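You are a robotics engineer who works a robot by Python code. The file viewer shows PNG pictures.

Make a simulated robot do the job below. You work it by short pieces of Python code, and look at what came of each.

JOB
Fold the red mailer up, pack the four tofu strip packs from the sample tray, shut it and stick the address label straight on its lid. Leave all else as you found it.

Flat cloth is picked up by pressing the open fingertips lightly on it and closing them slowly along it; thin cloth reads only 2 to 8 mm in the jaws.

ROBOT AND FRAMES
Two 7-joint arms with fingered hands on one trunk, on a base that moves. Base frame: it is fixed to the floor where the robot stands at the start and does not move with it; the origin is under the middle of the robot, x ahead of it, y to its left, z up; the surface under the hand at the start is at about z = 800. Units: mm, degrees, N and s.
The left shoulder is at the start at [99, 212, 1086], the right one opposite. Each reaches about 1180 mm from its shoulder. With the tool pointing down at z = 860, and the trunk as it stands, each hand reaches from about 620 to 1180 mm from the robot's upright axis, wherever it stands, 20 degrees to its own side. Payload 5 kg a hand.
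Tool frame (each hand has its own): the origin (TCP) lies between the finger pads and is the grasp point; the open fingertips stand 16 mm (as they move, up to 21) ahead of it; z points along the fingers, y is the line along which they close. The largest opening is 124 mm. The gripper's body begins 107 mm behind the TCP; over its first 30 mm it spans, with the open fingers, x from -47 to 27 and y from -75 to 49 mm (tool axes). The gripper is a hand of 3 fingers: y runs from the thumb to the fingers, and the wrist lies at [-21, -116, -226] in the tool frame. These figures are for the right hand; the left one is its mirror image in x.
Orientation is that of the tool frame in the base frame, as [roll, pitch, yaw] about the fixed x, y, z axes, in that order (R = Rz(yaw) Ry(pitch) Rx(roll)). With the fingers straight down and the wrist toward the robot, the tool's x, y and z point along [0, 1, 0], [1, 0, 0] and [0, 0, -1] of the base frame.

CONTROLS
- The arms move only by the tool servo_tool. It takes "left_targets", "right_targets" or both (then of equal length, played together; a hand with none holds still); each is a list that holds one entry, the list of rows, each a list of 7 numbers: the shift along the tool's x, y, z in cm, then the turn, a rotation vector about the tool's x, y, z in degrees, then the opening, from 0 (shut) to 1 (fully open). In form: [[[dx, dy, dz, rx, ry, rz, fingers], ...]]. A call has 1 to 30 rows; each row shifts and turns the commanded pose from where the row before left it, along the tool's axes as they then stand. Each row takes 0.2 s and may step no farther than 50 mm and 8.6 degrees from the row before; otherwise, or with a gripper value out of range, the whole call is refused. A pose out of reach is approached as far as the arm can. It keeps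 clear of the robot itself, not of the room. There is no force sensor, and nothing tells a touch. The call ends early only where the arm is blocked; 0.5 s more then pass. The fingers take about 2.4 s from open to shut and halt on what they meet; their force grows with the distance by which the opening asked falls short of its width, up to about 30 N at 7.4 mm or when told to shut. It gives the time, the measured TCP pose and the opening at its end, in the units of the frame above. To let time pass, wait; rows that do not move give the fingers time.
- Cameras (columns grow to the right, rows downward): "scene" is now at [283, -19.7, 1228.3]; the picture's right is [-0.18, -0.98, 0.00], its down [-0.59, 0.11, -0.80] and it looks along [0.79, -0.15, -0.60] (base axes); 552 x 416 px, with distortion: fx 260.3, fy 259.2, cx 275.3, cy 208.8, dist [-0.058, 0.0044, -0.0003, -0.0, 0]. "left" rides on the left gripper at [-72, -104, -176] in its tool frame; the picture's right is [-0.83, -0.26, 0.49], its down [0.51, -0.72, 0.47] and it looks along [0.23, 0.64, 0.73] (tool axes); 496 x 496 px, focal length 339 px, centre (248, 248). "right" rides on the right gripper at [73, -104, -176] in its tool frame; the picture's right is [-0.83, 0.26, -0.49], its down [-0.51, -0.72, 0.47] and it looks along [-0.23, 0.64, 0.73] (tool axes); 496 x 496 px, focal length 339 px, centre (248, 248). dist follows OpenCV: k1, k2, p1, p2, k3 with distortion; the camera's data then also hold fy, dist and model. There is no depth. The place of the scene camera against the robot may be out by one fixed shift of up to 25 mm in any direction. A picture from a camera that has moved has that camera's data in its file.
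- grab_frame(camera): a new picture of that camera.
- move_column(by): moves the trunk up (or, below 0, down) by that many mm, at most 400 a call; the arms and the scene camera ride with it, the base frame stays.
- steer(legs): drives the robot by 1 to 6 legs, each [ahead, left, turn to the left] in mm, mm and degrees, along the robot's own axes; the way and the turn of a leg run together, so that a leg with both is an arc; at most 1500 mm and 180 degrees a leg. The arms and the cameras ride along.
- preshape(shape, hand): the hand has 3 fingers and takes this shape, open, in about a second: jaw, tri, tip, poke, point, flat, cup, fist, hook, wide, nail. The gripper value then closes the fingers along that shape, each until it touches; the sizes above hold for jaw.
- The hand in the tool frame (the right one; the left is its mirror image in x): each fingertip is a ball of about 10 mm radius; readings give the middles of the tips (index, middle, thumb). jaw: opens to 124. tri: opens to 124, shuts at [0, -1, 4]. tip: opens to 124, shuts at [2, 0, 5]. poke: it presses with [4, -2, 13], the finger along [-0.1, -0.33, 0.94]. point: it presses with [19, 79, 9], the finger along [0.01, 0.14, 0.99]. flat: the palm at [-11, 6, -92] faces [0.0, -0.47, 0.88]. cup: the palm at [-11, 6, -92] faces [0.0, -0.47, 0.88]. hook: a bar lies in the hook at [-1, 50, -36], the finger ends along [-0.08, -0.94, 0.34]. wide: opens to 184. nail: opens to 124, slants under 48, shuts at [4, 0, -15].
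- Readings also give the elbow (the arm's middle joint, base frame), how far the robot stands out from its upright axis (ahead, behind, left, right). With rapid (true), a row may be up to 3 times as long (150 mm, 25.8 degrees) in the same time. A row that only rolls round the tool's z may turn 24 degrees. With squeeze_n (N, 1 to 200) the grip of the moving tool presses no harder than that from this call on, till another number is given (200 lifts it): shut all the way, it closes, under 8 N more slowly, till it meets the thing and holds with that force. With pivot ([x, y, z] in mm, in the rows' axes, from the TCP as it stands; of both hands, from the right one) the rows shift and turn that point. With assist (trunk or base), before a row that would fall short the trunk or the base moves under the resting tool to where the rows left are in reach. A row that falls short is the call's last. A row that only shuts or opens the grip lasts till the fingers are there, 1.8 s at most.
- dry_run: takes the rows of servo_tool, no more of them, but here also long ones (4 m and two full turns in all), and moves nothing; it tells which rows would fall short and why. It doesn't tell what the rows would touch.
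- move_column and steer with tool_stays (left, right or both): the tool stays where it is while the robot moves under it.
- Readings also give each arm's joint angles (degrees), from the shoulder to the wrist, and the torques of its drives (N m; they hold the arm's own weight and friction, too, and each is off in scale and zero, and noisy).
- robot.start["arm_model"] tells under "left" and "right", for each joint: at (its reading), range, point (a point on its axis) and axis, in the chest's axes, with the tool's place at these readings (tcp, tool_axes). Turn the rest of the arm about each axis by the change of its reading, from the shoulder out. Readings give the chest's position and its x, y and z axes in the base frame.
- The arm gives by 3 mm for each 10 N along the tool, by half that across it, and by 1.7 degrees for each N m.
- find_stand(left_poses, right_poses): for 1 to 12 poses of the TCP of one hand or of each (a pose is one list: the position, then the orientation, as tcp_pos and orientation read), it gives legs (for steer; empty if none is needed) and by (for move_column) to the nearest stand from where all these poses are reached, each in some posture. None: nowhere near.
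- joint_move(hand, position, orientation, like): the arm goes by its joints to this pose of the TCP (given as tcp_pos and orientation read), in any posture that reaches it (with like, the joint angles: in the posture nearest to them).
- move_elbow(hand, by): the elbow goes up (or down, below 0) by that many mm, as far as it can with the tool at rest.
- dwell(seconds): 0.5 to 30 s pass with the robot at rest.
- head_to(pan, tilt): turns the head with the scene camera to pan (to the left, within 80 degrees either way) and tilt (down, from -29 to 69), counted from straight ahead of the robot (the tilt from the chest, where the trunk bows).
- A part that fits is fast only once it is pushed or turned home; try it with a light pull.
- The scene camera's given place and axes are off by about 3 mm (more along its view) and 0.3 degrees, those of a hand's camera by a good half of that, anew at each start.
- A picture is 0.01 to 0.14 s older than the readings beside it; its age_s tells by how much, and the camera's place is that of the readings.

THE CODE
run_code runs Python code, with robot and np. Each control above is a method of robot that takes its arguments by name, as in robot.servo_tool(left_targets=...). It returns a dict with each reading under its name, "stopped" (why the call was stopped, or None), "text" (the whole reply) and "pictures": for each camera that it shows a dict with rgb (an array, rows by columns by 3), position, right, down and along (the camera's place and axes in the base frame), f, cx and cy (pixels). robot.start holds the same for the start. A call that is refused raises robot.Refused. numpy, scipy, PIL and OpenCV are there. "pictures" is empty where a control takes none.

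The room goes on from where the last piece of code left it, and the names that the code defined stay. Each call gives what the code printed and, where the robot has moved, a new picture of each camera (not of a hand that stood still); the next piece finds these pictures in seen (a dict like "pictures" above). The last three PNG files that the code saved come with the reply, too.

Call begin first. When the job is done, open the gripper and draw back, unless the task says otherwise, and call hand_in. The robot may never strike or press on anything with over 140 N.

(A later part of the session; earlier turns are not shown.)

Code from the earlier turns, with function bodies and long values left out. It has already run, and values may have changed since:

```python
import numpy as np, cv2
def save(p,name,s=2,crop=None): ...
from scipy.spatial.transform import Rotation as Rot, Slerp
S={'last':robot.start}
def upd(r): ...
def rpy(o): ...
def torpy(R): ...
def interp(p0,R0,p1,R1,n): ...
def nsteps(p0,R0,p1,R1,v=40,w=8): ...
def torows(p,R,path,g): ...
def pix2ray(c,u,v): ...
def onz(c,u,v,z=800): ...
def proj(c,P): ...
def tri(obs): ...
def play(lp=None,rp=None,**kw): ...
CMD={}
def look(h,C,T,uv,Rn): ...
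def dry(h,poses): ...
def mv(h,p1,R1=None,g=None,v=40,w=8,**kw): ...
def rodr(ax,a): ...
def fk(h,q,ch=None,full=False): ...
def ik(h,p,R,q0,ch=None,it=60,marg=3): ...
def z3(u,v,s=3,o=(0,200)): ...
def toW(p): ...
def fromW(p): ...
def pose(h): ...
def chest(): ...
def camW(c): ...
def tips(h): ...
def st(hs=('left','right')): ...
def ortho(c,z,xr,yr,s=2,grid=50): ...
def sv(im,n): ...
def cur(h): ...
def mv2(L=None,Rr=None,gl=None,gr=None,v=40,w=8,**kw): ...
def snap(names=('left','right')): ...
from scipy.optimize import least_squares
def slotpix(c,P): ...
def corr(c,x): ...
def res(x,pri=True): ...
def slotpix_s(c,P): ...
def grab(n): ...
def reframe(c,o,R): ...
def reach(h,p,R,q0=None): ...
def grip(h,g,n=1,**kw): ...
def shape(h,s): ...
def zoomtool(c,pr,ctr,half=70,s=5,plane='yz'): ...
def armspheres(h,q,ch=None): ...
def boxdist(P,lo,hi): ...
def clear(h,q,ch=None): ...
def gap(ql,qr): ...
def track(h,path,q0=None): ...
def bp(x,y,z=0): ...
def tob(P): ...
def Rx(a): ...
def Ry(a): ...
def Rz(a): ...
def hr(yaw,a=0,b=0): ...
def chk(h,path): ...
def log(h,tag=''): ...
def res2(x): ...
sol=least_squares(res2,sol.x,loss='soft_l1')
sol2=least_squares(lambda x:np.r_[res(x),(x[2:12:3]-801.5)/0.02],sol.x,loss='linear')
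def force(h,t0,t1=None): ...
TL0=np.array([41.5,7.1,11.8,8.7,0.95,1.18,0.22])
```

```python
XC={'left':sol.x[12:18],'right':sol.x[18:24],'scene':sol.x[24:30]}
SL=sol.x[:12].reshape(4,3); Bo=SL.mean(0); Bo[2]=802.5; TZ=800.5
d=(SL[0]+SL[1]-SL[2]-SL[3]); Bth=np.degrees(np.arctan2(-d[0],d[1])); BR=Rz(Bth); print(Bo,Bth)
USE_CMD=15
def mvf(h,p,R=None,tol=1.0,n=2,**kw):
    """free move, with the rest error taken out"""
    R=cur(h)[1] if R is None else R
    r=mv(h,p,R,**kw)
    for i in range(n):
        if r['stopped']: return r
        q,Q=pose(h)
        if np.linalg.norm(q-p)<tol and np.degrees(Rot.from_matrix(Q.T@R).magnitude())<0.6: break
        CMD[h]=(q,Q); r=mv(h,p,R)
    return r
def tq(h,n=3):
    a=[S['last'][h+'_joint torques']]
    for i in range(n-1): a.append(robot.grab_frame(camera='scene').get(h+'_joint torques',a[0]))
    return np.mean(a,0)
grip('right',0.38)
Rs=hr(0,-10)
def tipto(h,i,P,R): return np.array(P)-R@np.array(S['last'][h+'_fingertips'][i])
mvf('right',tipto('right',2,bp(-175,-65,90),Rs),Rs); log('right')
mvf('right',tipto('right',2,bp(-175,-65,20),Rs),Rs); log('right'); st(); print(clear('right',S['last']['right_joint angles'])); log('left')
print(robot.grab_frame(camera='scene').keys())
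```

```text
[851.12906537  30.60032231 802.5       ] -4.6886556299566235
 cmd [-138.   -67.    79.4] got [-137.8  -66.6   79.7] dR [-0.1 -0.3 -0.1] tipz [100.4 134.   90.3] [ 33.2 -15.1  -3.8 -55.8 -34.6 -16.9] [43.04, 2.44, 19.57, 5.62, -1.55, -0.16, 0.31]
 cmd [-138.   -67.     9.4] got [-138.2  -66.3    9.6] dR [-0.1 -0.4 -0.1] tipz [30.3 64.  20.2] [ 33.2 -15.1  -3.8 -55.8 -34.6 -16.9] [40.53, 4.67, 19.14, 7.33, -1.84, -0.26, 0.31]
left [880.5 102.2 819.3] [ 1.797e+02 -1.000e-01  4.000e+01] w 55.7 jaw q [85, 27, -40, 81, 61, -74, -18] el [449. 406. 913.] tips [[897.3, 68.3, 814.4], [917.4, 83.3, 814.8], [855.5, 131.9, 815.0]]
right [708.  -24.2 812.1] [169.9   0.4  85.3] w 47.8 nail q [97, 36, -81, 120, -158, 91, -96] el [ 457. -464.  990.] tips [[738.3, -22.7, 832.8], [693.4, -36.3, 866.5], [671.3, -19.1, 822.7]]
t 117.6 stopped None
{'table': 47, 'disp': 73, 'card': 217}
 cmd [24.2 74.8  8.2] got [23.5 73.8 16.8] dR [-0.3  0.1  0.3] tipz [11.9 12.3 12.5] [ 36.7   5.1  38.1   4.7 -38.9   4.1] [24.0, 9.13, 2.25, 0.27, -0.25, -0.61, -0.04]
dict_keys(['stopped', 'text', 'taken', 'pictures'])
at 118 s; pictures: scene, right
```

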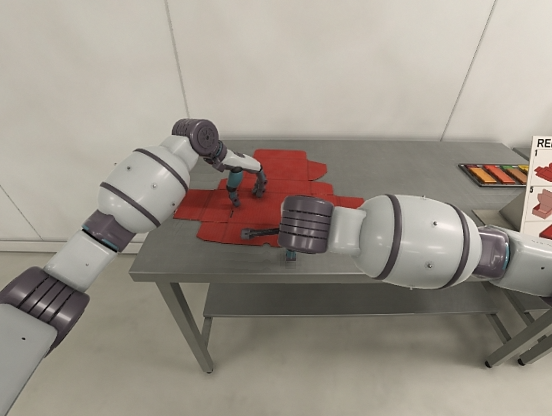

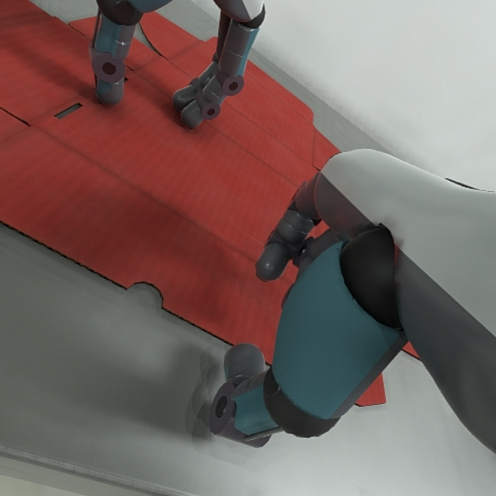

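```python
mv('right',cur('right')[0]+[0,0,15]); grip('right',0.43); upd(robot.dwell(seconds=0.5)); log('right')
Rs=hr(0,-11)
mvf('right',tipto('right',2,bp(-172,-65,17),Rs),Rs); log('right')
TR0=np.array(S['last']['right_joint torques'])
def touch(h,d,step=1.0,n=15,fmax=3,t0=None,verbose=True):
    d=np.array(d,float)/np.linalg.norm(d); t0=np.array(S['last'][h+'_joint torques']) if t0 is None else t0
    for i in range(n):
        r=mv(h,cur(h)[0]+d*step)
        F=force(h,t0)
        if verbose: print(i,'cmd',tob(cur(h)[0]).round(1),'got',tob(pose(h)[0]).round(1),'tips',tob(tips(h))[[0,2]].round(1).tolist(),'F',(F@BR).round(1))
        if -F@d>fmax or r['stopped']: return True
    return False
touch('right',[0,0,-1],1,12,3)
```

```text
cmd [-138.   -67.    24.4] got [-136.4  -66.5   25.2] dR [-0.  -0.3 -0.1] tipz [40.5 79.6 30.8] [ 35.9  -9.2  -3.8 -55.8 -38.2 -12.4] [41.25, 3.21, 19.18, 7.12, -1.71, -0.32, 0.31]
 cmd [-132.1  -66.7   12.1] got [-131.2  -65.5   10.9] dR [ 0.2 -0.4 -0.1] tipz [26.7 65.1 15.9] [ 35.9  -9.2  -3.8 -55.8 -38.2 -12.4] [41.51, 3.88, 19.65, 6.57, -1.71, -0.05, 0.24]
0 cmd [-132.1  -66.7   11.1] got [-131.   -66.6   10.4] tips [[-97.5, -65.1, 26.2], [-170.9, -64.8, 15.4]] F [ 0.5 -1.  -1.4]
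1 cmd [-132.1  -66.7   10.1] got [-131.   -66.6   10.5] tips [[-97.5, -65.1, 26.3], [-170.9, -64.8, 15.5]] F [ 0.  -0.8 -0.3]
2 cmd [-132.1  -66.7    9.1] got [-130.3  -66.6    8.9] tips [[-96.7, -65.1, 24.7], [-170.1, -64.9, 13.9]] F [ 0.3 -0.6 -1.6]
3 cmd [-132.1  -66.7    8.1] got [-131.7  -65.8    8.9] tips [[-98.2, -64.3, 24.7], [-171.6, -64.0, 13.9]] F [-1.2 -1.1  0.8]
4 cmd [-132.1  -66.7    7.1] got [-131.5  -65.1    7.5] tips [[-98.0, -63.6, 23.3], [-171.4, -63.3, 12.5]] F [-0.5 -1.  -0.7]
5 cmd [-132.1  -66.7    6.1] got [-131.9  -66.2    8.2] tips [[-98.3, -64.7, 24.0], [-171.7, -64.5, 13.2]] F [ 0.5 -0.1 -1.1]
6 cmd [-132.1  -66.7    5.1] got [-132.3  -65.4    4.8] tips [[-98.8, -63.9, 20.6], [-172.2, -63.7, 9.8]] F [-0.3 -0.8  0.2]
7 cmd [-132.1  -66.7    4.1] got [-132.2  -65.4    4.8] tips [[-98.7, -63.9, 20.6], [-172.1, -63.7, 9.8]] F [-1.6 -0.5  1.3]
8 cmd [-132.1  -66.7    3.1] got [-130.9  -66.1    3.4] tips [[-97.4, -64.6, 19.2], [-170.8, -64.4, 8.4]] F [ 0.3 -0.8 -0.6]
9 cmd [-132.1  -66.7    2.1] got [-130.9  -66.2    2.9] tips [[-97.3, -64.7, 18.6], [-170.2, -63.8, 8.4]] F [ 0.1 -0.5  1.1]
10 cmd [-132.1  -66.7    1.1] got [-131.4  -66.2    3.2] tips [[-97.8, -64.7, 18.8], [-170.7, -63.7, 8.8]] F [-0.4  0.1  3. ]
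at 128 s; pictures: scene, right
```

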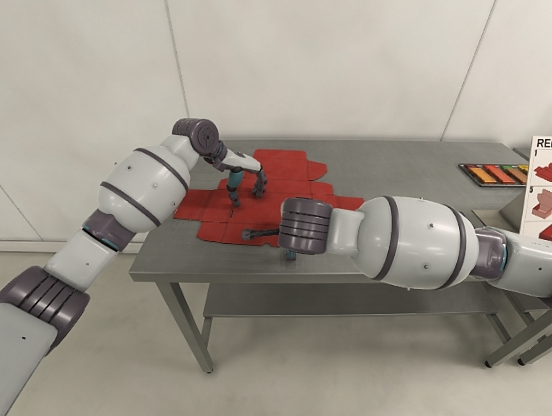

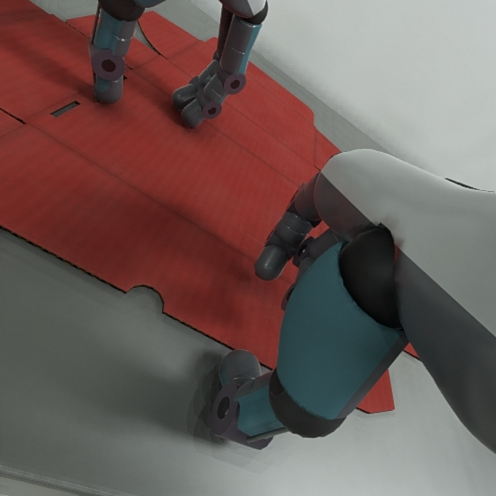

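```python
ex=BR[:,0]; ey=BR[:,1]; ez=np.array([0,0,1.])
mv('right',cur('right')[0]+ex*6); print(force('right',TR0).round(1),tob(tips('right'))[2].round(1))
touch('right',ex,1.5,9,6,t0=TR0)
c=grab('right'); save(c,'a.png',5,(150,290,350,470))
```

```text
[-1.5 -1.2  4. ] [-167.5  -63.8    9. ]
0 cmd [-124.6  -66.7    1.1] got [-126.8  -63.9    4.3] tips [[-93.2, -62.5, 19.9], [-166.7, -61.6, 9.5]] F [-3.9 -1.8  6.9]
1 cmd [-123.1  -66.7    1.1] got [-124.1  -64.4    4.2] tips [[-90.4, -62.9, 19.8], [-162.7, -62.4, 8.6]] F [-2.  -1.1  4.2]
2 cmd [-121.6  -66.7    1.1] got [-122.8  -64.4    4.2] tips [[-89.2, -62.9, 19.8], [-161.5, -62.4, 8.6]] F [-2.9 -1.4  4.1]
3 cmd [-120.1  -66.7    1.1] got [-120.7  -66.     4.5] tips [[-87.0, -64.5, 20.1], [-160.3, -64.9, 9.1]] F [-4.7 -0.8  6.8]
4 cmd [-118.6  -66.7    1.1] got [-120.6  -65.5    4.4] tips [[-87.0, -64.1, 19.9], [-160.2, -64.5, 9.0]] F [-8.9 -1.3  6.4]
at 132 s; pictures: scene, right, a.png
```

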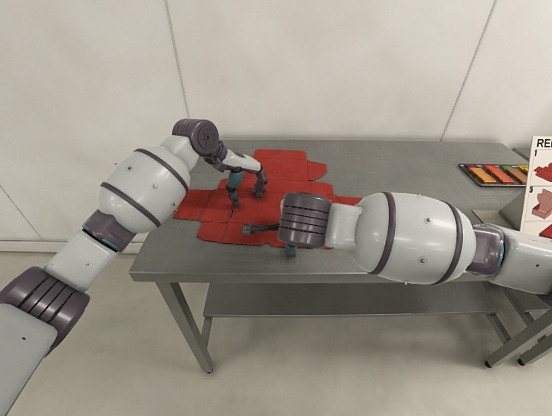

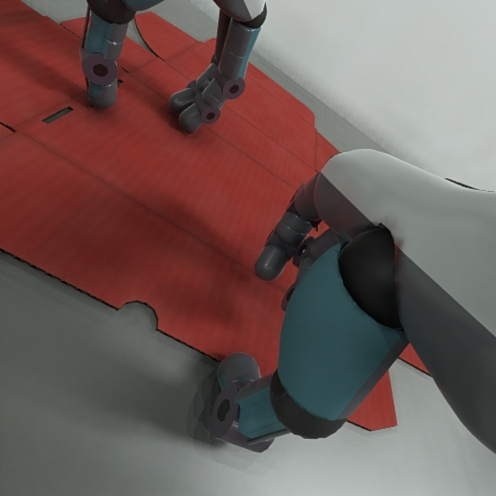

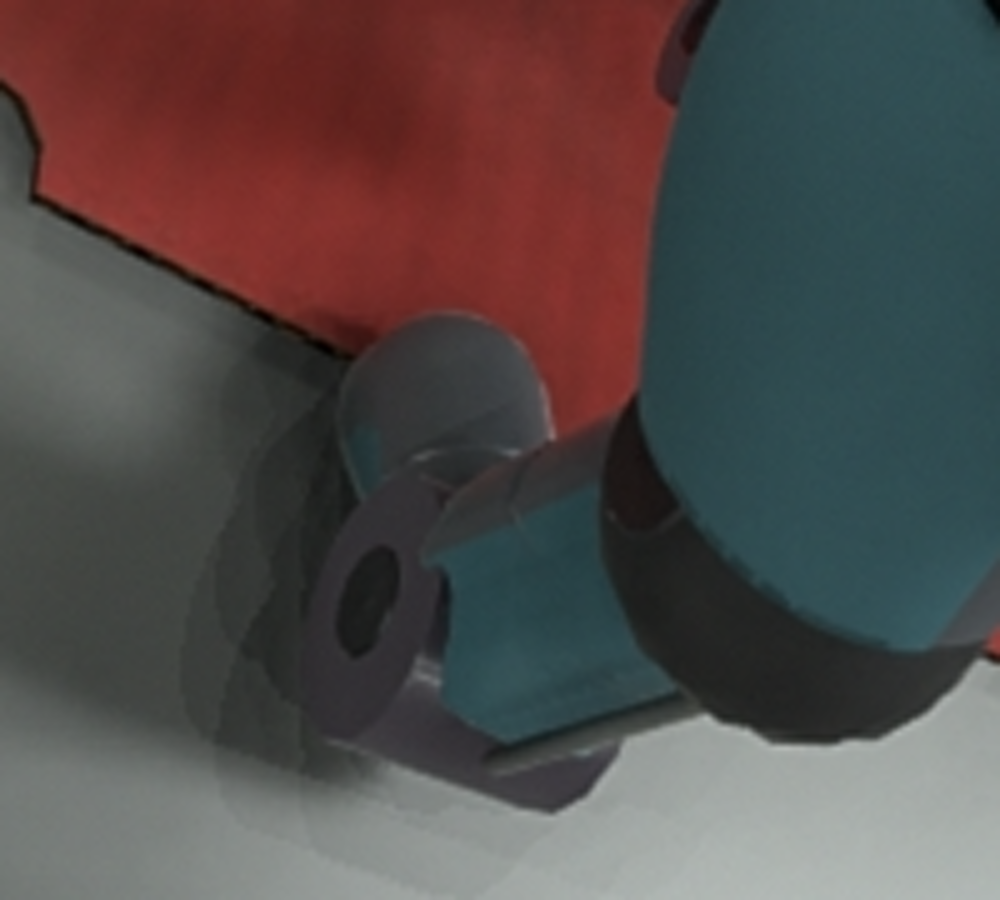

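```python
c0=cur('right')[0].copy()
def arcF(th): return c0+ex*78*(1-np.cos(np.radians(th)))+ez*78*np.sin(np.radians(th))
for ths in ((2,4),(6,8),(11,14),(17,20)):
    play(rp=[(arcF(t),Rs) for t in ths]); print(ths,tob(tips('right'))[2].round(1),(force('right',TR0)@BR).round(1))
```

```text
(2, 4) [-161.6  -62.3    9.2] [-6.6 -2.3 -1.6]
(6, 8) [-155.5  -64.    17. ] [-3.3 -1.3 -4.7]
(11, 14) [-154.7  -63.5   24.9] [-0.3 -0.7 -0.7]
(17, 20) [-152.   -64.6   33.1] [-0.2 -1.1 -0.2]
at 135 s; pictures: scene, right
```

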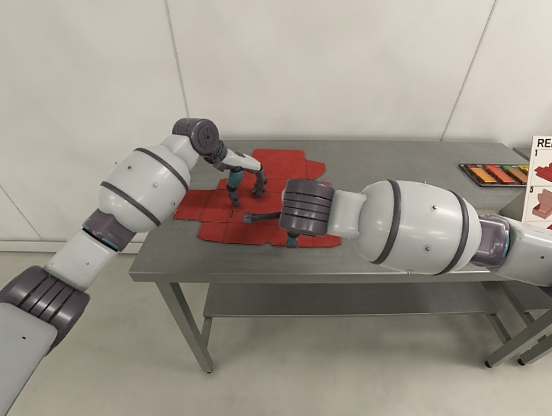

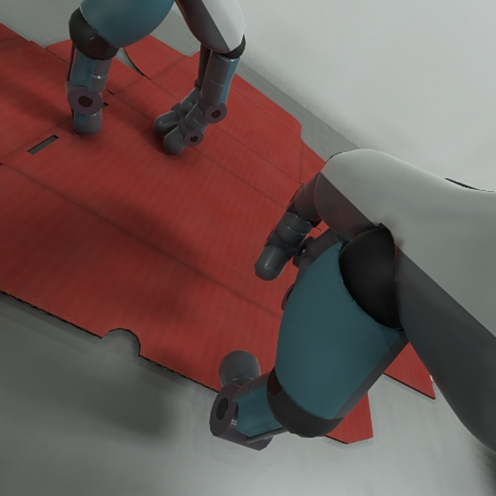

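```python
K=1.008
FX,FY,HW,EY,EL=75.7*K,119.5*K,77.3*K,116.5*K,72*K
LD,LY,TK,SW,SPN,INN=149*K,108.5*K,71*K,78.5*K,7*K,75*K
def T4(R=np.eye(3),t=(0,0,0)):
    M=np.eye(4); M[:3,:3]=R; M[:3,3]=t; return M
def hinge(par,o,yaw,ang):
    # child frame: x away from the crease, y along it, z = inner face normal
    return par@T4(Rz(yaw),o)@T4(Ry(-ang))
def frames(A,base=None):
    g=lambda k:A.get(k,0)
    F={'floor':T4(BR,Bo) if base is None else base}
    F['F']=hinge(F['floor'],(-FX,0,0),180,g('F')); F['B']=hinge(F['floor'],(FX,0,0),0,g('B'))
    F['eFL']=hinge(F['F'],(0,-EY,0),-90,g('eFL')); F['eFR']=hinge(F['F'],(0,EY,0),90,g('eFR'))
    F['eBL']=hinge(F['B'],(0,EY,0),90,g('eBL')); F['eBR']=hinge(F['B'],(0,-EY,0),-90,g('eBR'))
    F['lid']=hinge(F['B'],(HW,0,0),0,g('lid')); F['tuck']=hinge(F['lid'],(LD,0,0),0,g('tuck'))
    F['wL']=hinge(F['lid'],(0,LY,0),90,g('wL')); F['wR']=hinge(F['lid'],(0,-LY,0),-90,g('wR'))
    for s,n in ((1,'L'),(-1,'R')):
        F[n]=hinge(F['floor'],(0,s*FY,0),s*90,g(n)); F['s'+n]=hinge(F[n],(SW,0,0),0,g('s'+n)); F['i'+n]=hinge(F['s'+n],(SPN,0,0),0,g('i'+n))
    return F
ear=np.array([(0,3),(68,3),(72,7),(72,60),(50,72),(0,75)])*K
wing=np.array([(0,3),(16,7),(36,21),(56,46),(68.5,67),(68.5,119),(0,142)])*K
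fl=np.array([1,-1])
rect=lambda a,b:np.array([(0,-b),(a,-b),(a,b),(0,b)])
POLY={'floor':np.array([(-FX,-FY),(FX,-FY),(FX,FY),(-FX,FY)]),'F':np.array([(0,-EY),(HW,-EY),(HW,-10),(HW-7,-7),(HW-10,0),(HW-7,7),(HW,10),(HW,EY),(0,EY)]),'B':rect(HW,EY),
 'eFL':ear,'eFR':ear*fl,'eBL':ear*fl,'eBR':ear,'lid':rect(LD,LY),'tuck':np.array([(0,-105),(TK-20,-105),(TK-6,-99),(TK,-85),(TK,85),(TK-6,99),(TK-20,105),(0,105)]),'wL':wing*fl,'wR':wing,
 'L':rect(SW,77.5),'R':rect(SW,77.5),'sL':rect(SPN,73),'sR':rect(SPN,73)}
POLY['iL']=POLY['iR']=np.array([(0,-72.5),(INN,-70),(INN,-53),(INN+3,-53),(INN+3,-27),(INN,-27),(INN,27),(INN+3,27),(INN+3,53),(INN,53),(INN,70),(0,72.5)])
def ppt(F,k,x,y,z=0): return (F[k]@np.array([x,y,z,1.]))[:3]
def overlay(c,A,s=2,base=None,crop=None,only=None,gam=0.8):
    F=frames(A,base); im=c['rgb']; o=np.zeros(2)
    if crop: im=im[crop[1]:crop[3],crop[0]:crop[2]]; o=np.array(crop[:2])
    im=cv2.resize(im,None,fx=s,fy=s,interpolation=cv2.INTER_CUBIC); im=(np.clip(im/255.,0,1)**gam*255).astype(np.uint8)
    polys=[(k,P) for k,P in POLY.items() if only is None or k in only]+[('floor',np.array([(a*25.2,b*112),(a*56.4,b*112),(a*56.4,b*116.5),(a*25.2,b*116.5)])) for a in (1,-1) for b in (1,-1)]
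    for k,P in polys:
        for i in range(len(P)):
            a,b=P[i],P[(i+1)%len(P)]; n=max(2,int(np.linalg.norm(b-a)/4))
            Q=np.array([ppt(F,k,*(a+(b-a)*t)) for t in np.linspace(0,1,n)])
            Q=Q[(Q-c['position'])@c['along']>30]
            if len(Q)==0: continue
            for u,v in (proj(c,Q)-o+0.5)*s-0.5:
                if 0<=u<im.shape[1] and 0<=v<im.shape[0]: cv2.circle(im,(int(round(u)),int(round(v))),1,(0,255,255) if k[0] not in 'ewi' else (255,255,0),-1)
    return im
A={}
c=grab('right'); sv(overlay(c,A,2.5),'a.png'); c2=grab('left'); sv(overlay(c2,A,2),'b.png')
```

```text
at 135 s; pictures: a.png, b.png
```

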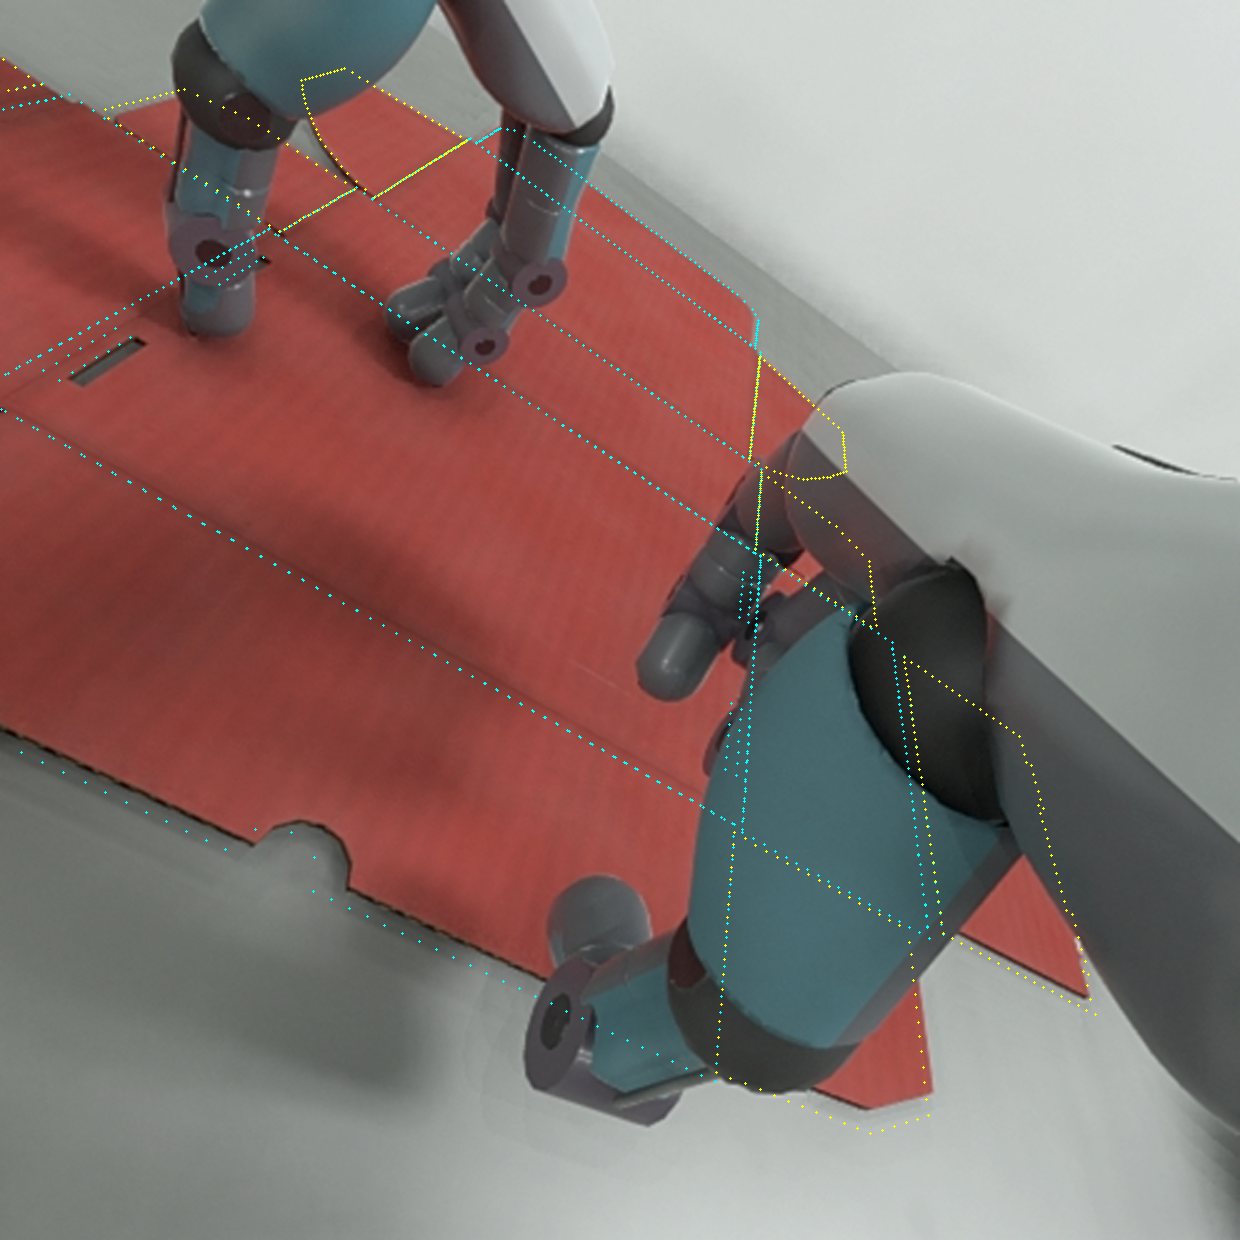

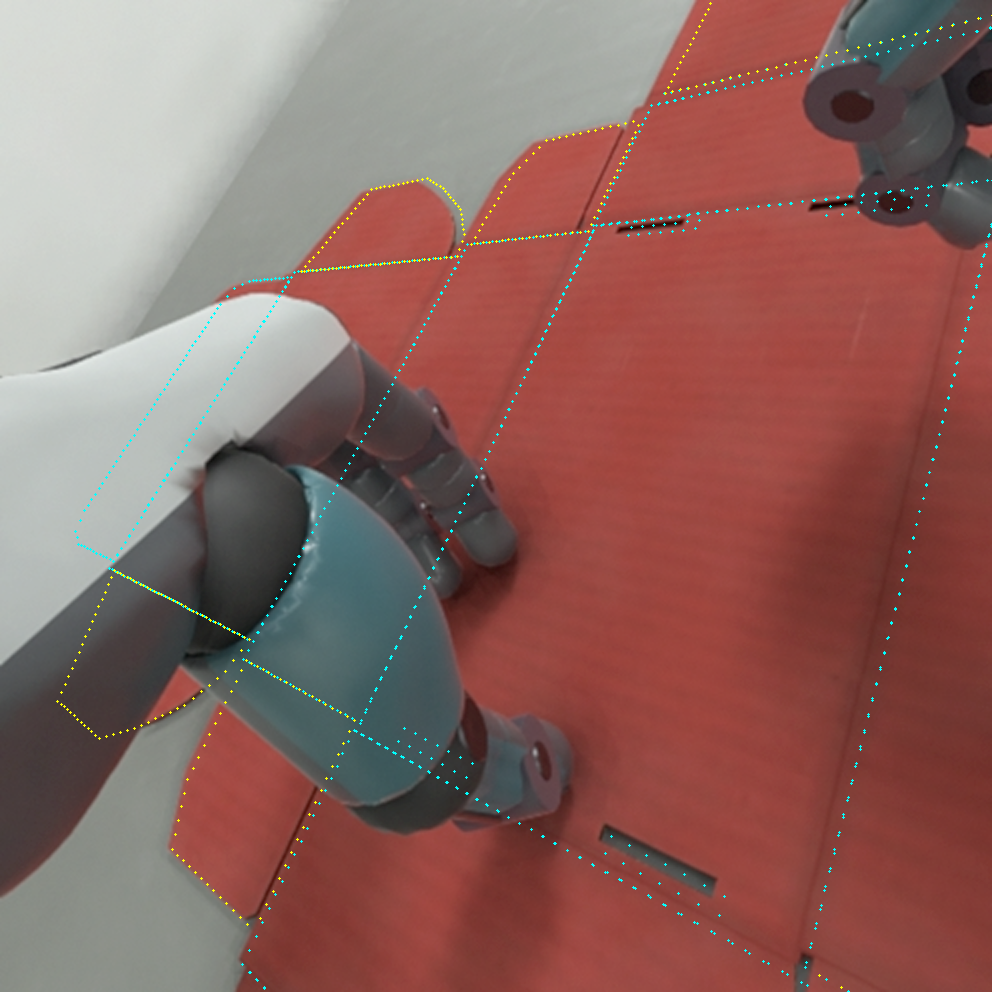

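```python
def fit(obsl,A0,free,pose_free=True,apply=True,pri=None):
    """obsl: (cam,scale,crop_origin,[(panel,x,y,u,v),...])"""
    global Bo,BR,Bth
    def mk(x):
        A=dict(A0); A.update(dict(zip(free,x[3:]))); return A,T4(Rz(Bth+x[2]),Bo+[x[0],x[1],0])
    def f(x):
        A,base=mk(x); F=frames(A,base); o=[]
        for c,s,org,L in obsl:
            for k,px,py,u,v in L: o.extend(proj(c,ppt(F,k,px,py))[0]-((np.array([u,v])+0.5)/s-0.5+org))
        o.extend(x[:3]*(0.01 if pose_free else 100)); o.extend((x[3:]-x0[3:])*0.005)
        return np.array(o)
    x0=np.r_[0,0,0,[A0.get(k,0) for k in free]]
    so=least_squares(f,x0,loss='soft_l1'); A,base=mk(so.x)
    n=sum(len(o[3]) for o in obsl)
    print('shift',so.x[:3].round(1),{k:round(float(A[k]),1) for k in free},'res',np.round(np.linalg.norm(f(so.x)[:2*n].reshape(-1,2),axis=1),1).tolist())
    if apply: Bo=base[:3,3].copy(); Bth=Bth+so.x[2]; BR=Rz(Bth)
    return A
SX,SY=40.5,114.4
A=fit([(c,2.5,(0,0),[('F',HW,-10,255,845),('F',HW,10,348,888),('eFR',72.6,-60.5,932,1092),('eFR',50.4,-72.6,868,1108),('floor',-SX,SY,107,362),('iR',INN,-70,1088,997)]),
       (c2,2,(0,0),[('floor',-SX,SY,658,860),('floor',SX,-SY,651,225),('eBL',72.6,-60.5,171,848),('wR',69,120,365,190)])],A,['F'])
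log('left')
```

```text
shift [ 4.2 -2.8  1. ] {'F': -1.6} res [1.2, 3.2, 1.0, 4.1, 2.8, 3.0, 2.1, 0.6, 0.2, 2.2]
 cmd [21.2 76.9  8.2] got [21.1 75.  16.9] dR [0.1 0.3 0.1] tipz [11.7 11.8 13.5] [ 38.1   5.1  36.9   5.1 -39.2   3.5] [22.46, 7.87, 1.51, 1.75, 0.31, -1.08, -0.01]
at 135 s; pictures: none, as the robot has not moved
```

```python
mv('right',cur('right')[0]+[-25,0,15])
mv('left',pose('left')[0]+[0,0,20]); grip('left',0.85)
mvf('left',bp(20,55,24),hr(-70)); TL0=np.array(S['last']['left_joint torques']); log('left')
touch('left',[0,0,-1],1.5,16,15,t0=TL0)
grip('right',0.5); upd(robot.dwell(seconds=0.5))
Rs=hr(0,-7)
mvf('right',tipto('right',2,bp(-168,-60,16),Rs),Rs); log('right')
TR0=np.array(S['last']['right_joint torques'])
touch('right',[0,0,-1],1,14,3,t0=TR0)
```

```text
cmd [20. 55. 24.] got [20.6 54.1 24.6] dR [-0.3 -0.   0. ] tipz [19.6 20.1 20.4] [ 62.5   5.3  62.5   4.8 -64.4   3.9] [42.39, 7.0, 11.71, 9.41, 1.41, 0.81, 0.19]
0 cmd [20.  55.  22.5] got [20.8 55.3 23. ] tips [[33.7, -6.5, 18.0], [-1.1, 115.9, 18.8]] F [-0.1 -0.2 -1.2]
1 cmd [20. 55. 21.] got [20.6 54.1 19.7] tips [[33.4, -7.8, 14.7], [-1.3, 114.6, 15.5]] F [-0.7  0.1 -0.6]
2 cmd [20.  55.  19.5] got [21.9 53.9 18.7] tips [[34.8, -8.0, 13.7], [-0.0, 114.4, 14.5]] F [-0.3 -0.5 -0.4]
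3 cmd [20. 55. 18.] got [20.4 55.  18.4] tips [[33.3, -6.9, 13.4], [-1.5, 115.5, 14.2]] F [ 0.1 -0.3  0.6]
4 cmd [20.  55.  16.5] got [20.2 53.7 16.5] tips [[33.1, -8.2, 11.5], [-1.7, 114.2, 12.3]] F [-0.3  1.   1.9]
5 cmd [20. 55. 15.] got [20.1 53.7 16.4] tips [[32.9, -8.1, 11.5], [-1.6, 114.3, 12.1]] F [-0.1  0.3  2.2]
6 cmd [20.  55.  13.5] got [21.2 53.6 15.1] tips [[34.0, -8.3, 10.6], [-0.5, 114.1, 10.4]] F [-0.6 -0.5  4.4]
7 cmd [20. 55. 12.] got [20.9 53.9 15.2] tips [[31.9, -2.1, 9.6], [0.7, 108.7, 10.1]] F [-0.5  1.2  8.5]
8 cmd [20.  55.  10.5] got [20.5 52.9 16.2] tips [[32.8, -7.5, 11.6], [1.5, 109.1, 11.7]] F [ 0.9  0.1 10.2]
9 cmd [20. 55.  9.] got [20.5 53.3 16.3] tips [[33.0, -8.0, 11.8], [-0.4, 110.5, 11.2]] F [ 0.2 -0.  12.7]
10 cmd [20.  55.   7.5] got [20.8 53.9 16. ] tips [[33.4, -7.5, 11.6], [1.0, 113.4, 10.7]] F [ 1.5 -0.7 13. ]
11 cmd [20. 55.  6.] got [21.  53.5 15.9] tips [[33.6, -7.9, 11.5], [0.4, 112.5, 11.9]] F [ 0.5  0.8 17.1]
 cmd [-125.9  -60.9   17.1] got [-126.6  -61.1   17.8] dR [ 0.2 -0.3  0. ] tipz [25.8 72.8 18.1] [ 40.3  -3.3  -3.8 -55.8 -42.   -5.3] [42.26, 3.13, 20.18, 5.92, -1.5, -0.42, 0.34]
0 cmd [-125.9  -60.9   16.1] got [-126.3  -59.5   16.1] tips [[-86.7, -57.3, 24.1], [-168.7, -59.2, 16.4]] F [-0.   0.3 -1.1]
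1 cmd [-125.9  -60.9   15.1] got [-126.3  -61.2   16.8] tips [[-86.7, -59.0, 24.8], [-168.7, -60.9, 17.1]] F [ 0.2  0.4 -0.8]
2 cmd [-125.9  -60.9   14.1] got [-124.7  -59.1   14.1] tips [[-85.0, -56.9, 22.1], [-167.0, -58.8, 14.4]] F [-0.   0.4 -0.5]
3 cmd [-125.9  -60.9   13.1] got [-123.7  -60.7   12.5] tips [[-84.0, -58.5, 20.5], [-166.0, -60.3, 12.8]] F [ 1.5  1.  -2.7]
4 cmd [-125.9  -60.9   12.1] got [-124.2  -59.3   11.1] tips [[-84.6, -57.1, 19.1], [-166.5, -58.9, 11.4]] F [ 0.9  0.5 -1.7]
5 cmd [-125.9  -60.9   11.1] got [-125.7  -59.    11.8] tips [[-86.0, -56.8, 19.8], [-168.0, -58.7, 12.1]] F [ 1.5  0.7 -2.8]
6 cmd [-125.9  -60.9   10.1] got [-125.1  -60.2    9.7] tips [[-85.4, -58.0, 17.7], [-167.4, -59.9, 10.0]] F [ 1.1  0.7 -0.8]
7 cmd [-125.9  -60.9    9.1] got [-125.5  -60.2    9.4] tips [[-85.8, -58.0, 17.2], [-166.4, -60.2, 9.6]] F [-0.2  0.7  2.8]
8 cmd [-125.9  -60.9    8.1] got [-125.5  -60.1    9.9] tips [[-85.8, -57.9, 17.7], [-166.7, -60.6, 9.5]] F [-0.   0.6  3.6]
at 154 s; pictures: scene, right, left
```

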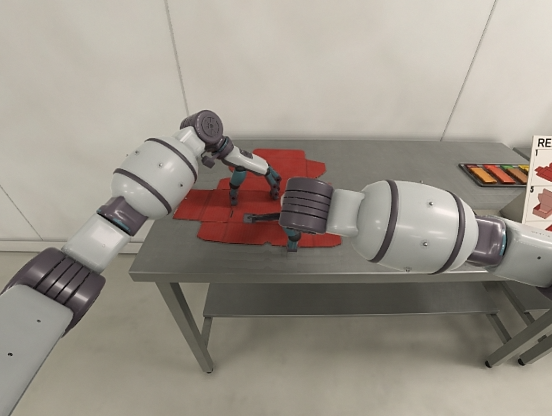

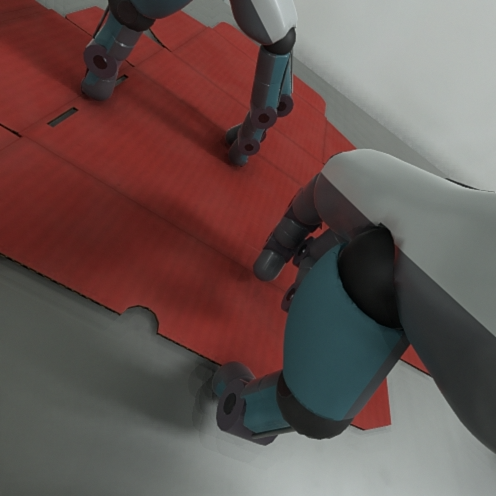

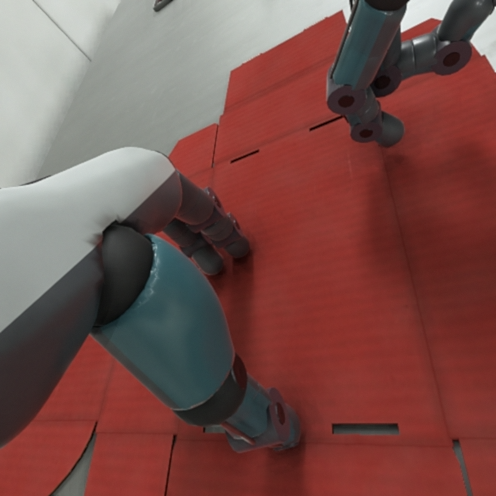

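```python
ex=BR[:,0]; ey=BR[:,1]
touch('right',ex,1.5,14,8,t0=TR0)
c=grab('right'); save(c,'a.png',5,(150,290,350,470)); sv(overlay(c,{},2),'b.png')
```

```text
0 cmd [-124.4  -60.9    8.1] got [-124.4  -59.7   10. ] tips [[-84.7, -57.6, 17.8], [-166.2, -58.7, 10.3]] F [-1.2  0.   5. ]
1 cmd [-122.9  -60.9    8.1] got [-123.3  -60.4   10.6] tips [[-83.6, -58.1, 18.3], [-166.6, -59.6, 10.0]] F [-2.3 -0.1  5.3]
2 cmd [-121.4  -60.9    8.1] got [-120.7  -60.    12.7] tips [[-81.0, -57.8, 20.4], [-162.4, -59.1, 11.7]] F [-1.9 -0.4  4.6]
3 cmd [-119.9  -60.9    8.1] got [-119.4  -59.8   10.3] tips [[-79.8, -57.6, 18.1], [-162.0, -58.8, 10.6]] F [-0.6  0.5  1.2]
4 cmd [-118.4  -60.9    8.1] got [-117.3  -59.8   11. ] tips [[-77.6, -57.6, 18.8], [-159.9, -60.2, 11.7]] F [-2.5  0.1  4.5]
5 cmd [-116.9  -60.9    8.1] got [-116.4  -60.1   10.4] tips [[-76.7, -57.9, 18.2], [-158.6, -59.3, 9.3]] F [-2.7 -0.2  4.3]
6 cmd [-115.4  -60.9    8.1] got [-115.4  -60.3   11.1] tips [[-75.7, -58.1, 18.9], [-157.7, -59.1, 10.6]] F [-4.4 -0.3  5.2]
7 cmd [-113.9  -60.9    8.1] got [-114.4  -59.9   12.4] tips [[-74.7, -57.6, 20.2], [-156.7, -58.7, 11.9]] F [-5.8 -0.4  3.5]
8 cmd [-112.4  -60.9    8.1] got [-114.3  -60.1   11.1] tips [[-74.6, -57.9, 18.8], [-157.9, -59.3, 11.1]] F [-10.3  -0.8   6. ]
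at 159 s; pictures: scene, right, a.png, b.png
```

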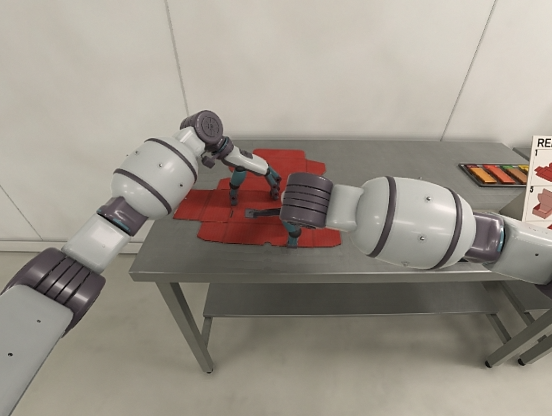

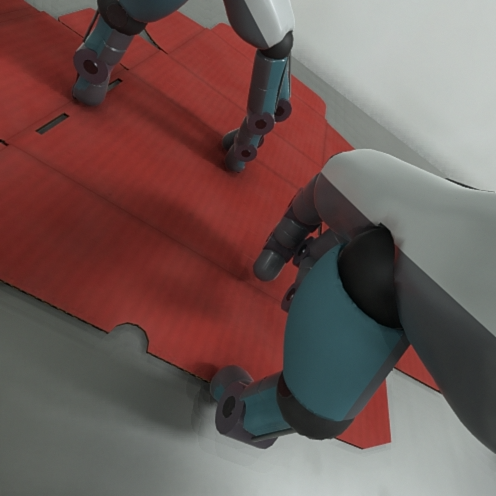

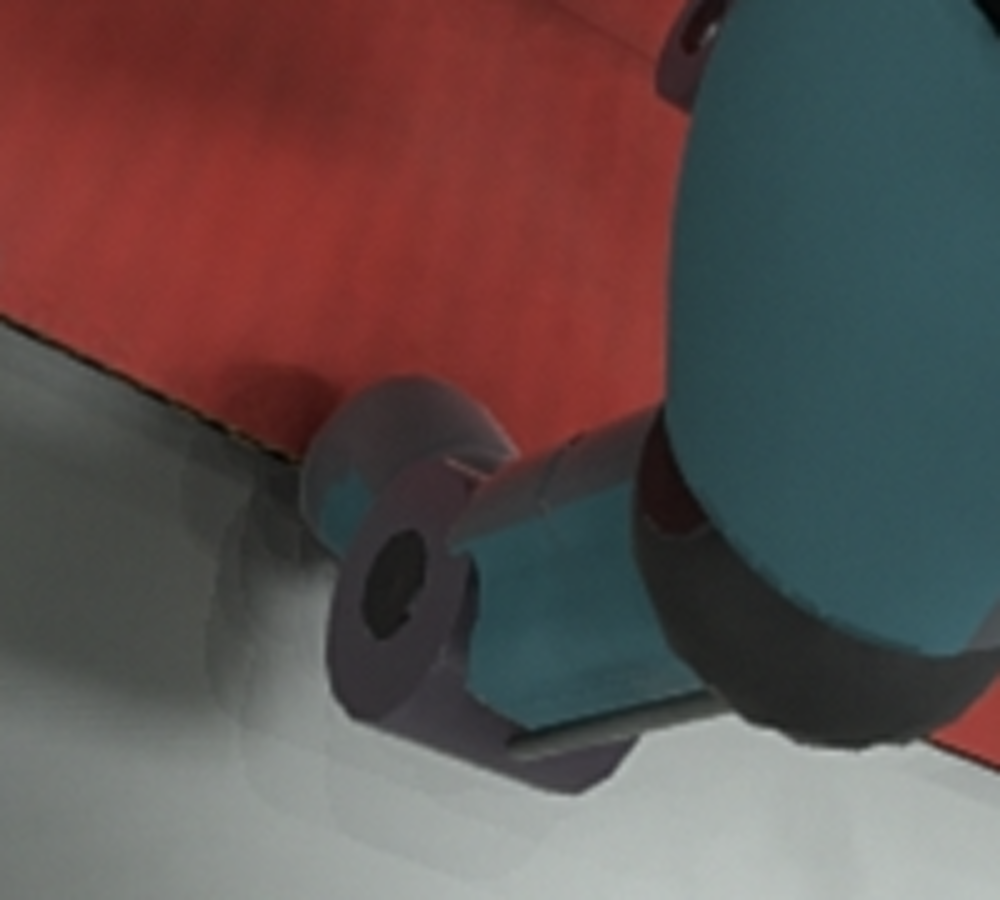

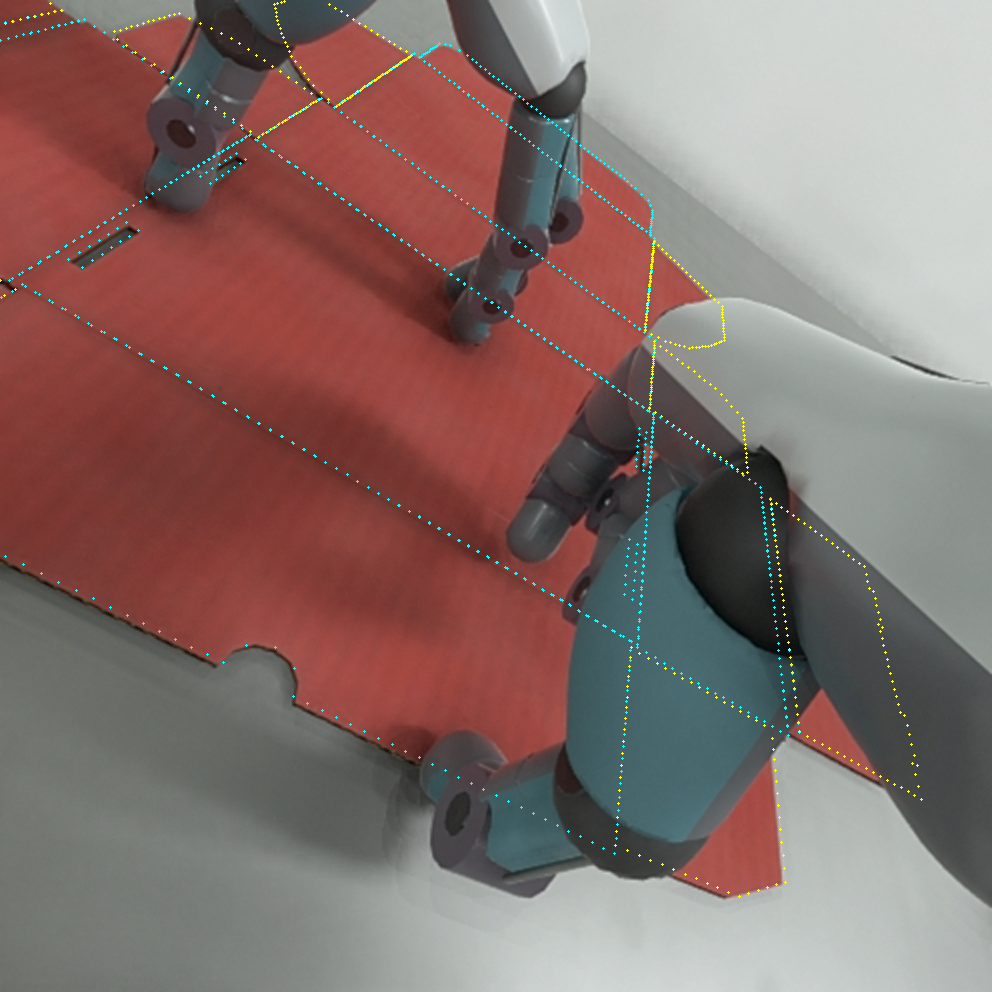

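```python
c0=cur('right')[0].copy(); ims=[]
for t in (2,4,6,8,10,12):
    play(rp=[(arcF(t),Rs)]); print(t,tob(tips('right'))[2].round(1),(force('right',TR0)@BR).round(1),(force('left',TL0)@BR).round(1))
    ims.append(overlay(grab('right'),{},2,crop=(0,250,300,480),only=('F',)))
sv(np.vstack([np.hstack(ims[:3]),np.hstack(ims[3:])]),'a.png')
```

```text
2 [-155.9  -60.2   11.5] [-6.5 -0.2 -1.7] [ 2.   0.4 14.9]
4 [-157.   -59.8   13.7] [-5.3  0.4 -3.3] [ 2.1  0.7 15.3]
6 [-152.8  -60.4   15.6] [-4.2  0.3 -4.4] [ 2.7  0.7 15.4]
8 [-153.7  -59.5   18.8] [-5.7 -0.1 -3.5] [ 3.1 -0.2 15.8]
10 [-153.5  -57.5   21.3] [-5.  -0.3 -3. ] [ 2.9 -0.6 12.9]
12 [-149.8  -58.    24.8] [ 0.4  0.6 -1.3] [ 2.1  0.  15.6]
at 163 s; pictures: scene, right, a.png
```

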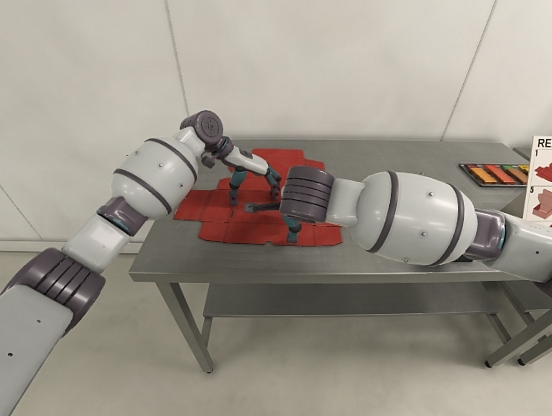

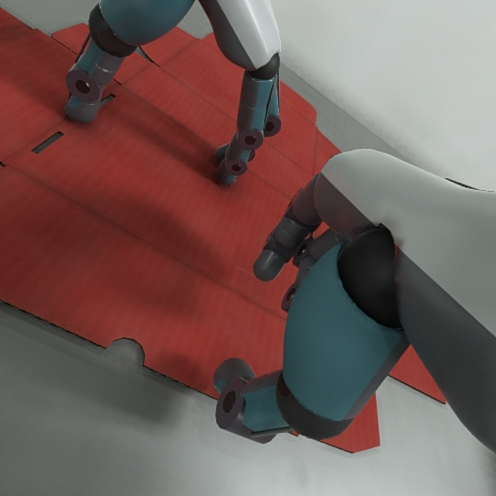

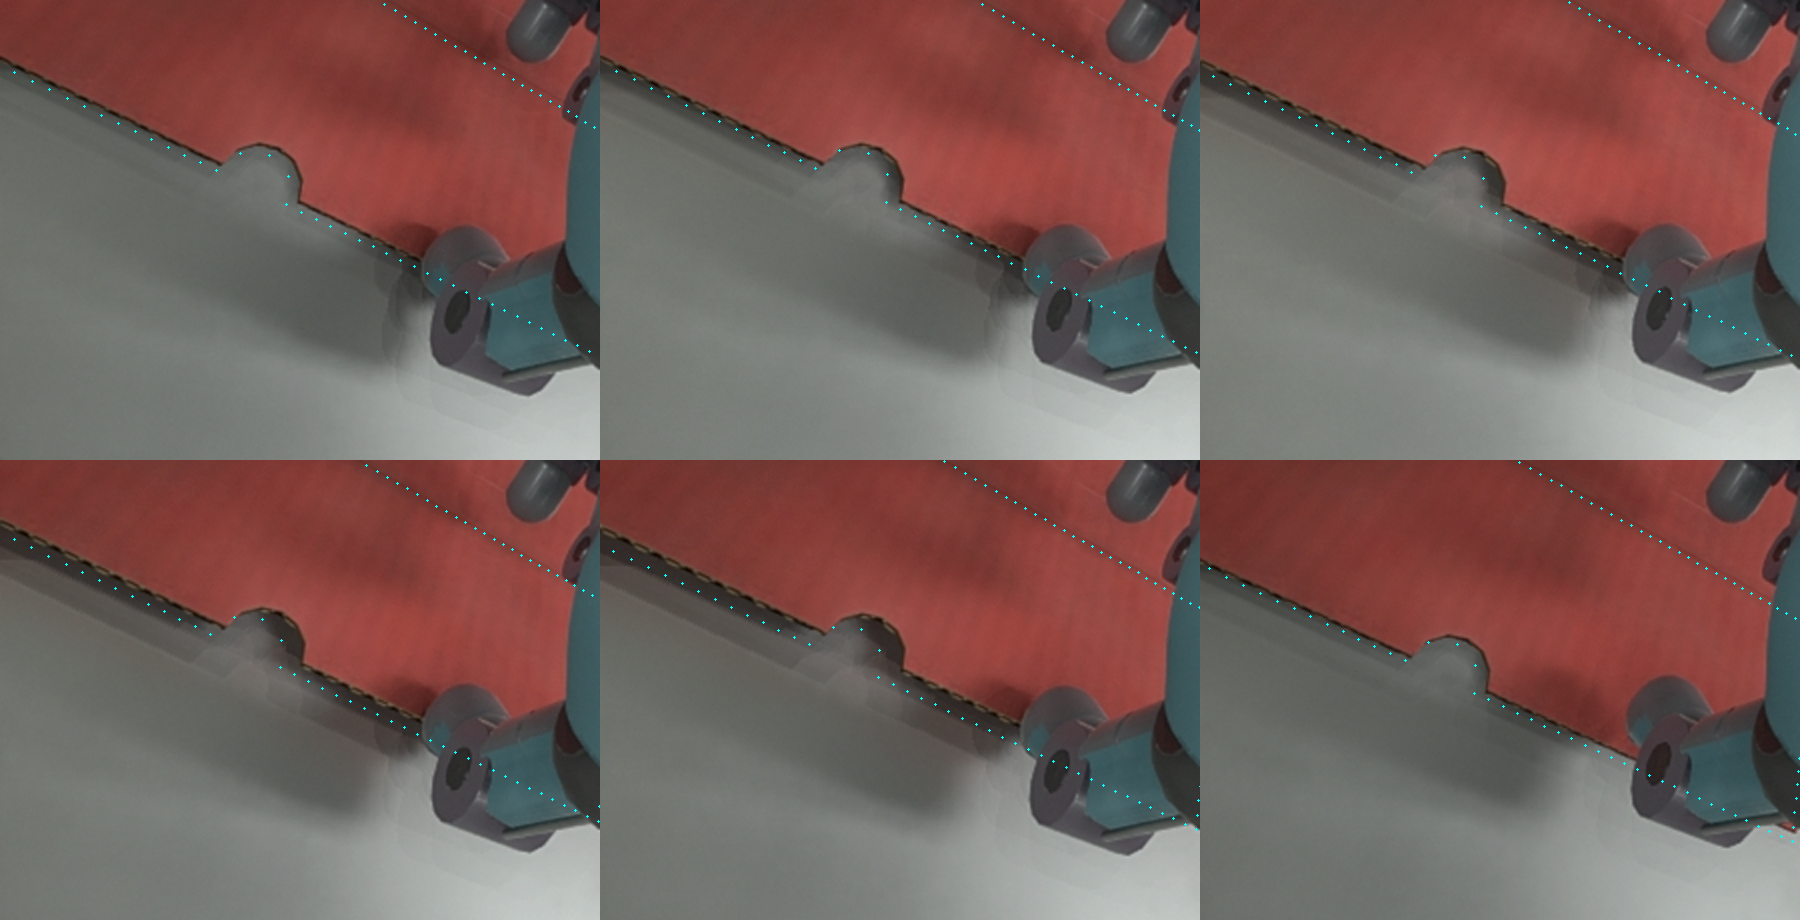

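```python
mv('right',cur('right')[0]+[-20,0,10]); grip('right',0.41); upd(robot.dwell(seconds=0.5))
mv('left',cur('left')[0]+[0,0,-2]); print((force('left',TL0)@BR).round(1))
Rs=hr(0,-10)
mvf('right',tipto('right',2,bp(-166,-60,14),Rs),Rs); log('right')
TR0=np.array(S['last']['right_joint torques'])
touch('right',[0,0,-1],1,14,2.5,t0=TR0)
touch('right',ex,1.5,14,11,t0=TR0)
def scoop(h,ths,a_of,rad,dirv,bias,Rfun,i=2):
    """carry the nail tip along an arc; dirv points to the crease"""
    n=np.array(S['last'][h+'_fingertips'][i])+[0,4,12]
    return n
nR=np.array(S['last']['right_fingertips'][2])+[0,4,12]; N0=cur('right')[0]+Rs@nR
def arcpose(th,a,bias):
    R=hr(0,a); r=79-bias
    return N0+ex*(79-r*np.cos(np.radians(th)))+ez*r*np.sin(np.radians(th))-R@nR,R
play(rp=[arcpose(*t) for t in ((2,-11,0.5),(4,-14,1),(6,-18,1.5),(8,-21,2),(11,-24,2),(14,-25,2),(17,-25,2),(20,-25,2))])
print(tob(tips('right'))[2].round(1),(force('right',TR0)@BR).round(1),(force('left',TL0)@BR).round(1))
```

```text
[ 1.5  0.1 18.4]
 cmd [-128.1  -63.     6.7] got [-126.6  -64.1    4.3] dR [-0.4  0.1  0.1] tipz [21.9 59.3 11.4] [ 34.3 -11.6  -4.1 -56.7 -36.1 -13.8] [41.08, 3.24, 20.2, 8.1, -1.93, -0.18, 0.34]
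0 cmd [-128.1  -63.     5.7] got [-128.8  -63.8    4.9] tips [[-97.1, -61.0, 22.5], [-166.8, -60.7, 12.0]] F [-1.4 -0.8  1.2]
1 cmd [-128.1  -63.     4.7] got [-127.3  -62.9    3.3] tips [[-95.6, -60.1, 20.9], [-165.3, -59.8, 10.4]] F [-2.3 -0.7  2.3]
2 cmd [-128.1  -63.     3.7] got [-127.4  -62.5    2.6] tips [[-95.7, -59.7, 20.2], [-165.4, -59.5, 9.7]] F [ 1.   0.1 -1.1]
3 cmd [-128.1  -63.     2.7] got [-127.6  -63.2    0.8] tips [[-95.9, -60.4, 18.4], [-165.6, -60.2, 7.9]] F [-0.4 -0.5  2.3]
4 cmd [-128.1  -63.     1.7] got [-127.9  -63.3    0.6] tips [[-96.2, -60.5, 18.2], [-165.9, -60.3, 7.7]] F [ 0.8 -0.   1.9]
5 cmd [-128.1  -63.     0.7] got [-129.   -61.5    0.9] tips [[-97.3, -58.8, 18.4], [-167.0, -58.5, 8.1]] F [-3.6 -0.9  6.1]
0 cmd [-126.6  -63.     0.7] got [-126.8  -62.6   -0.3] tips [[-95.1, -59.9, 17.1], [-164.8, -59.6, 7.0]] F [-3.5 -0.9  7.1]
1 cmd [-125.1  -63.     0.7] got [-125.6  -62.9   -0.3] tips [[-93.9, -60.1, 17.1], [-163.5, -59.8, 7.0]] F [-2.3 -0.6  5.4]
2 cmd [-123.6  -63.     0.7] got [-124.1  -62.4    0.4] tips [[-92.3, -59.6, 17.8], [-162.0, -60.5, 7.7]] F [-3.  -1.2  7.1]
3 cmd [-122.1  -63.     0.7] got [-122.1  -62.3    0.5] tips [[-90.4, -59.5, 17.9], [-161.6, -59.7, 8.3]] F [-2.5 -1.   6.6]
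4 cmd [-120.6  -63.     0.7] got [-121.7  -62.4    1.3] tips [[-89.9, -59.6, 18.7], [-161.1, -59.8, 9.2]] F [-4.4 -1.4  5.1]
5 cmd [-119.1  -63.     0.7] got [-121.4  -62.4    0.8] tips [[-89.7, -59.5, 18.2], [-160.9, -59.9, 8.7]] F [-7.9 -1.4  3.4]
6 cmd [-117.6  -63.     0.7] got [-119.9  -61.6    0.5] tips [[-88.2, -58.7, 17.9], [-159.4, -59.1, 8.4]] F [-9.8 -2.3  5.7]
7 cmd [-116.1  -63.     0.7] got [-117.6  -62.7    1.6] tips [[-85.8, -59.8, 19.0], [-157.0, -60.3, 9.5]] F [-11.2  -2.7   5.9]
[-150.7  -59.3   29. ] [-16.6  -0.7   4.8] [ 4.8  0.9 17.3]
at 178 s; pictures: scene, right, left
```

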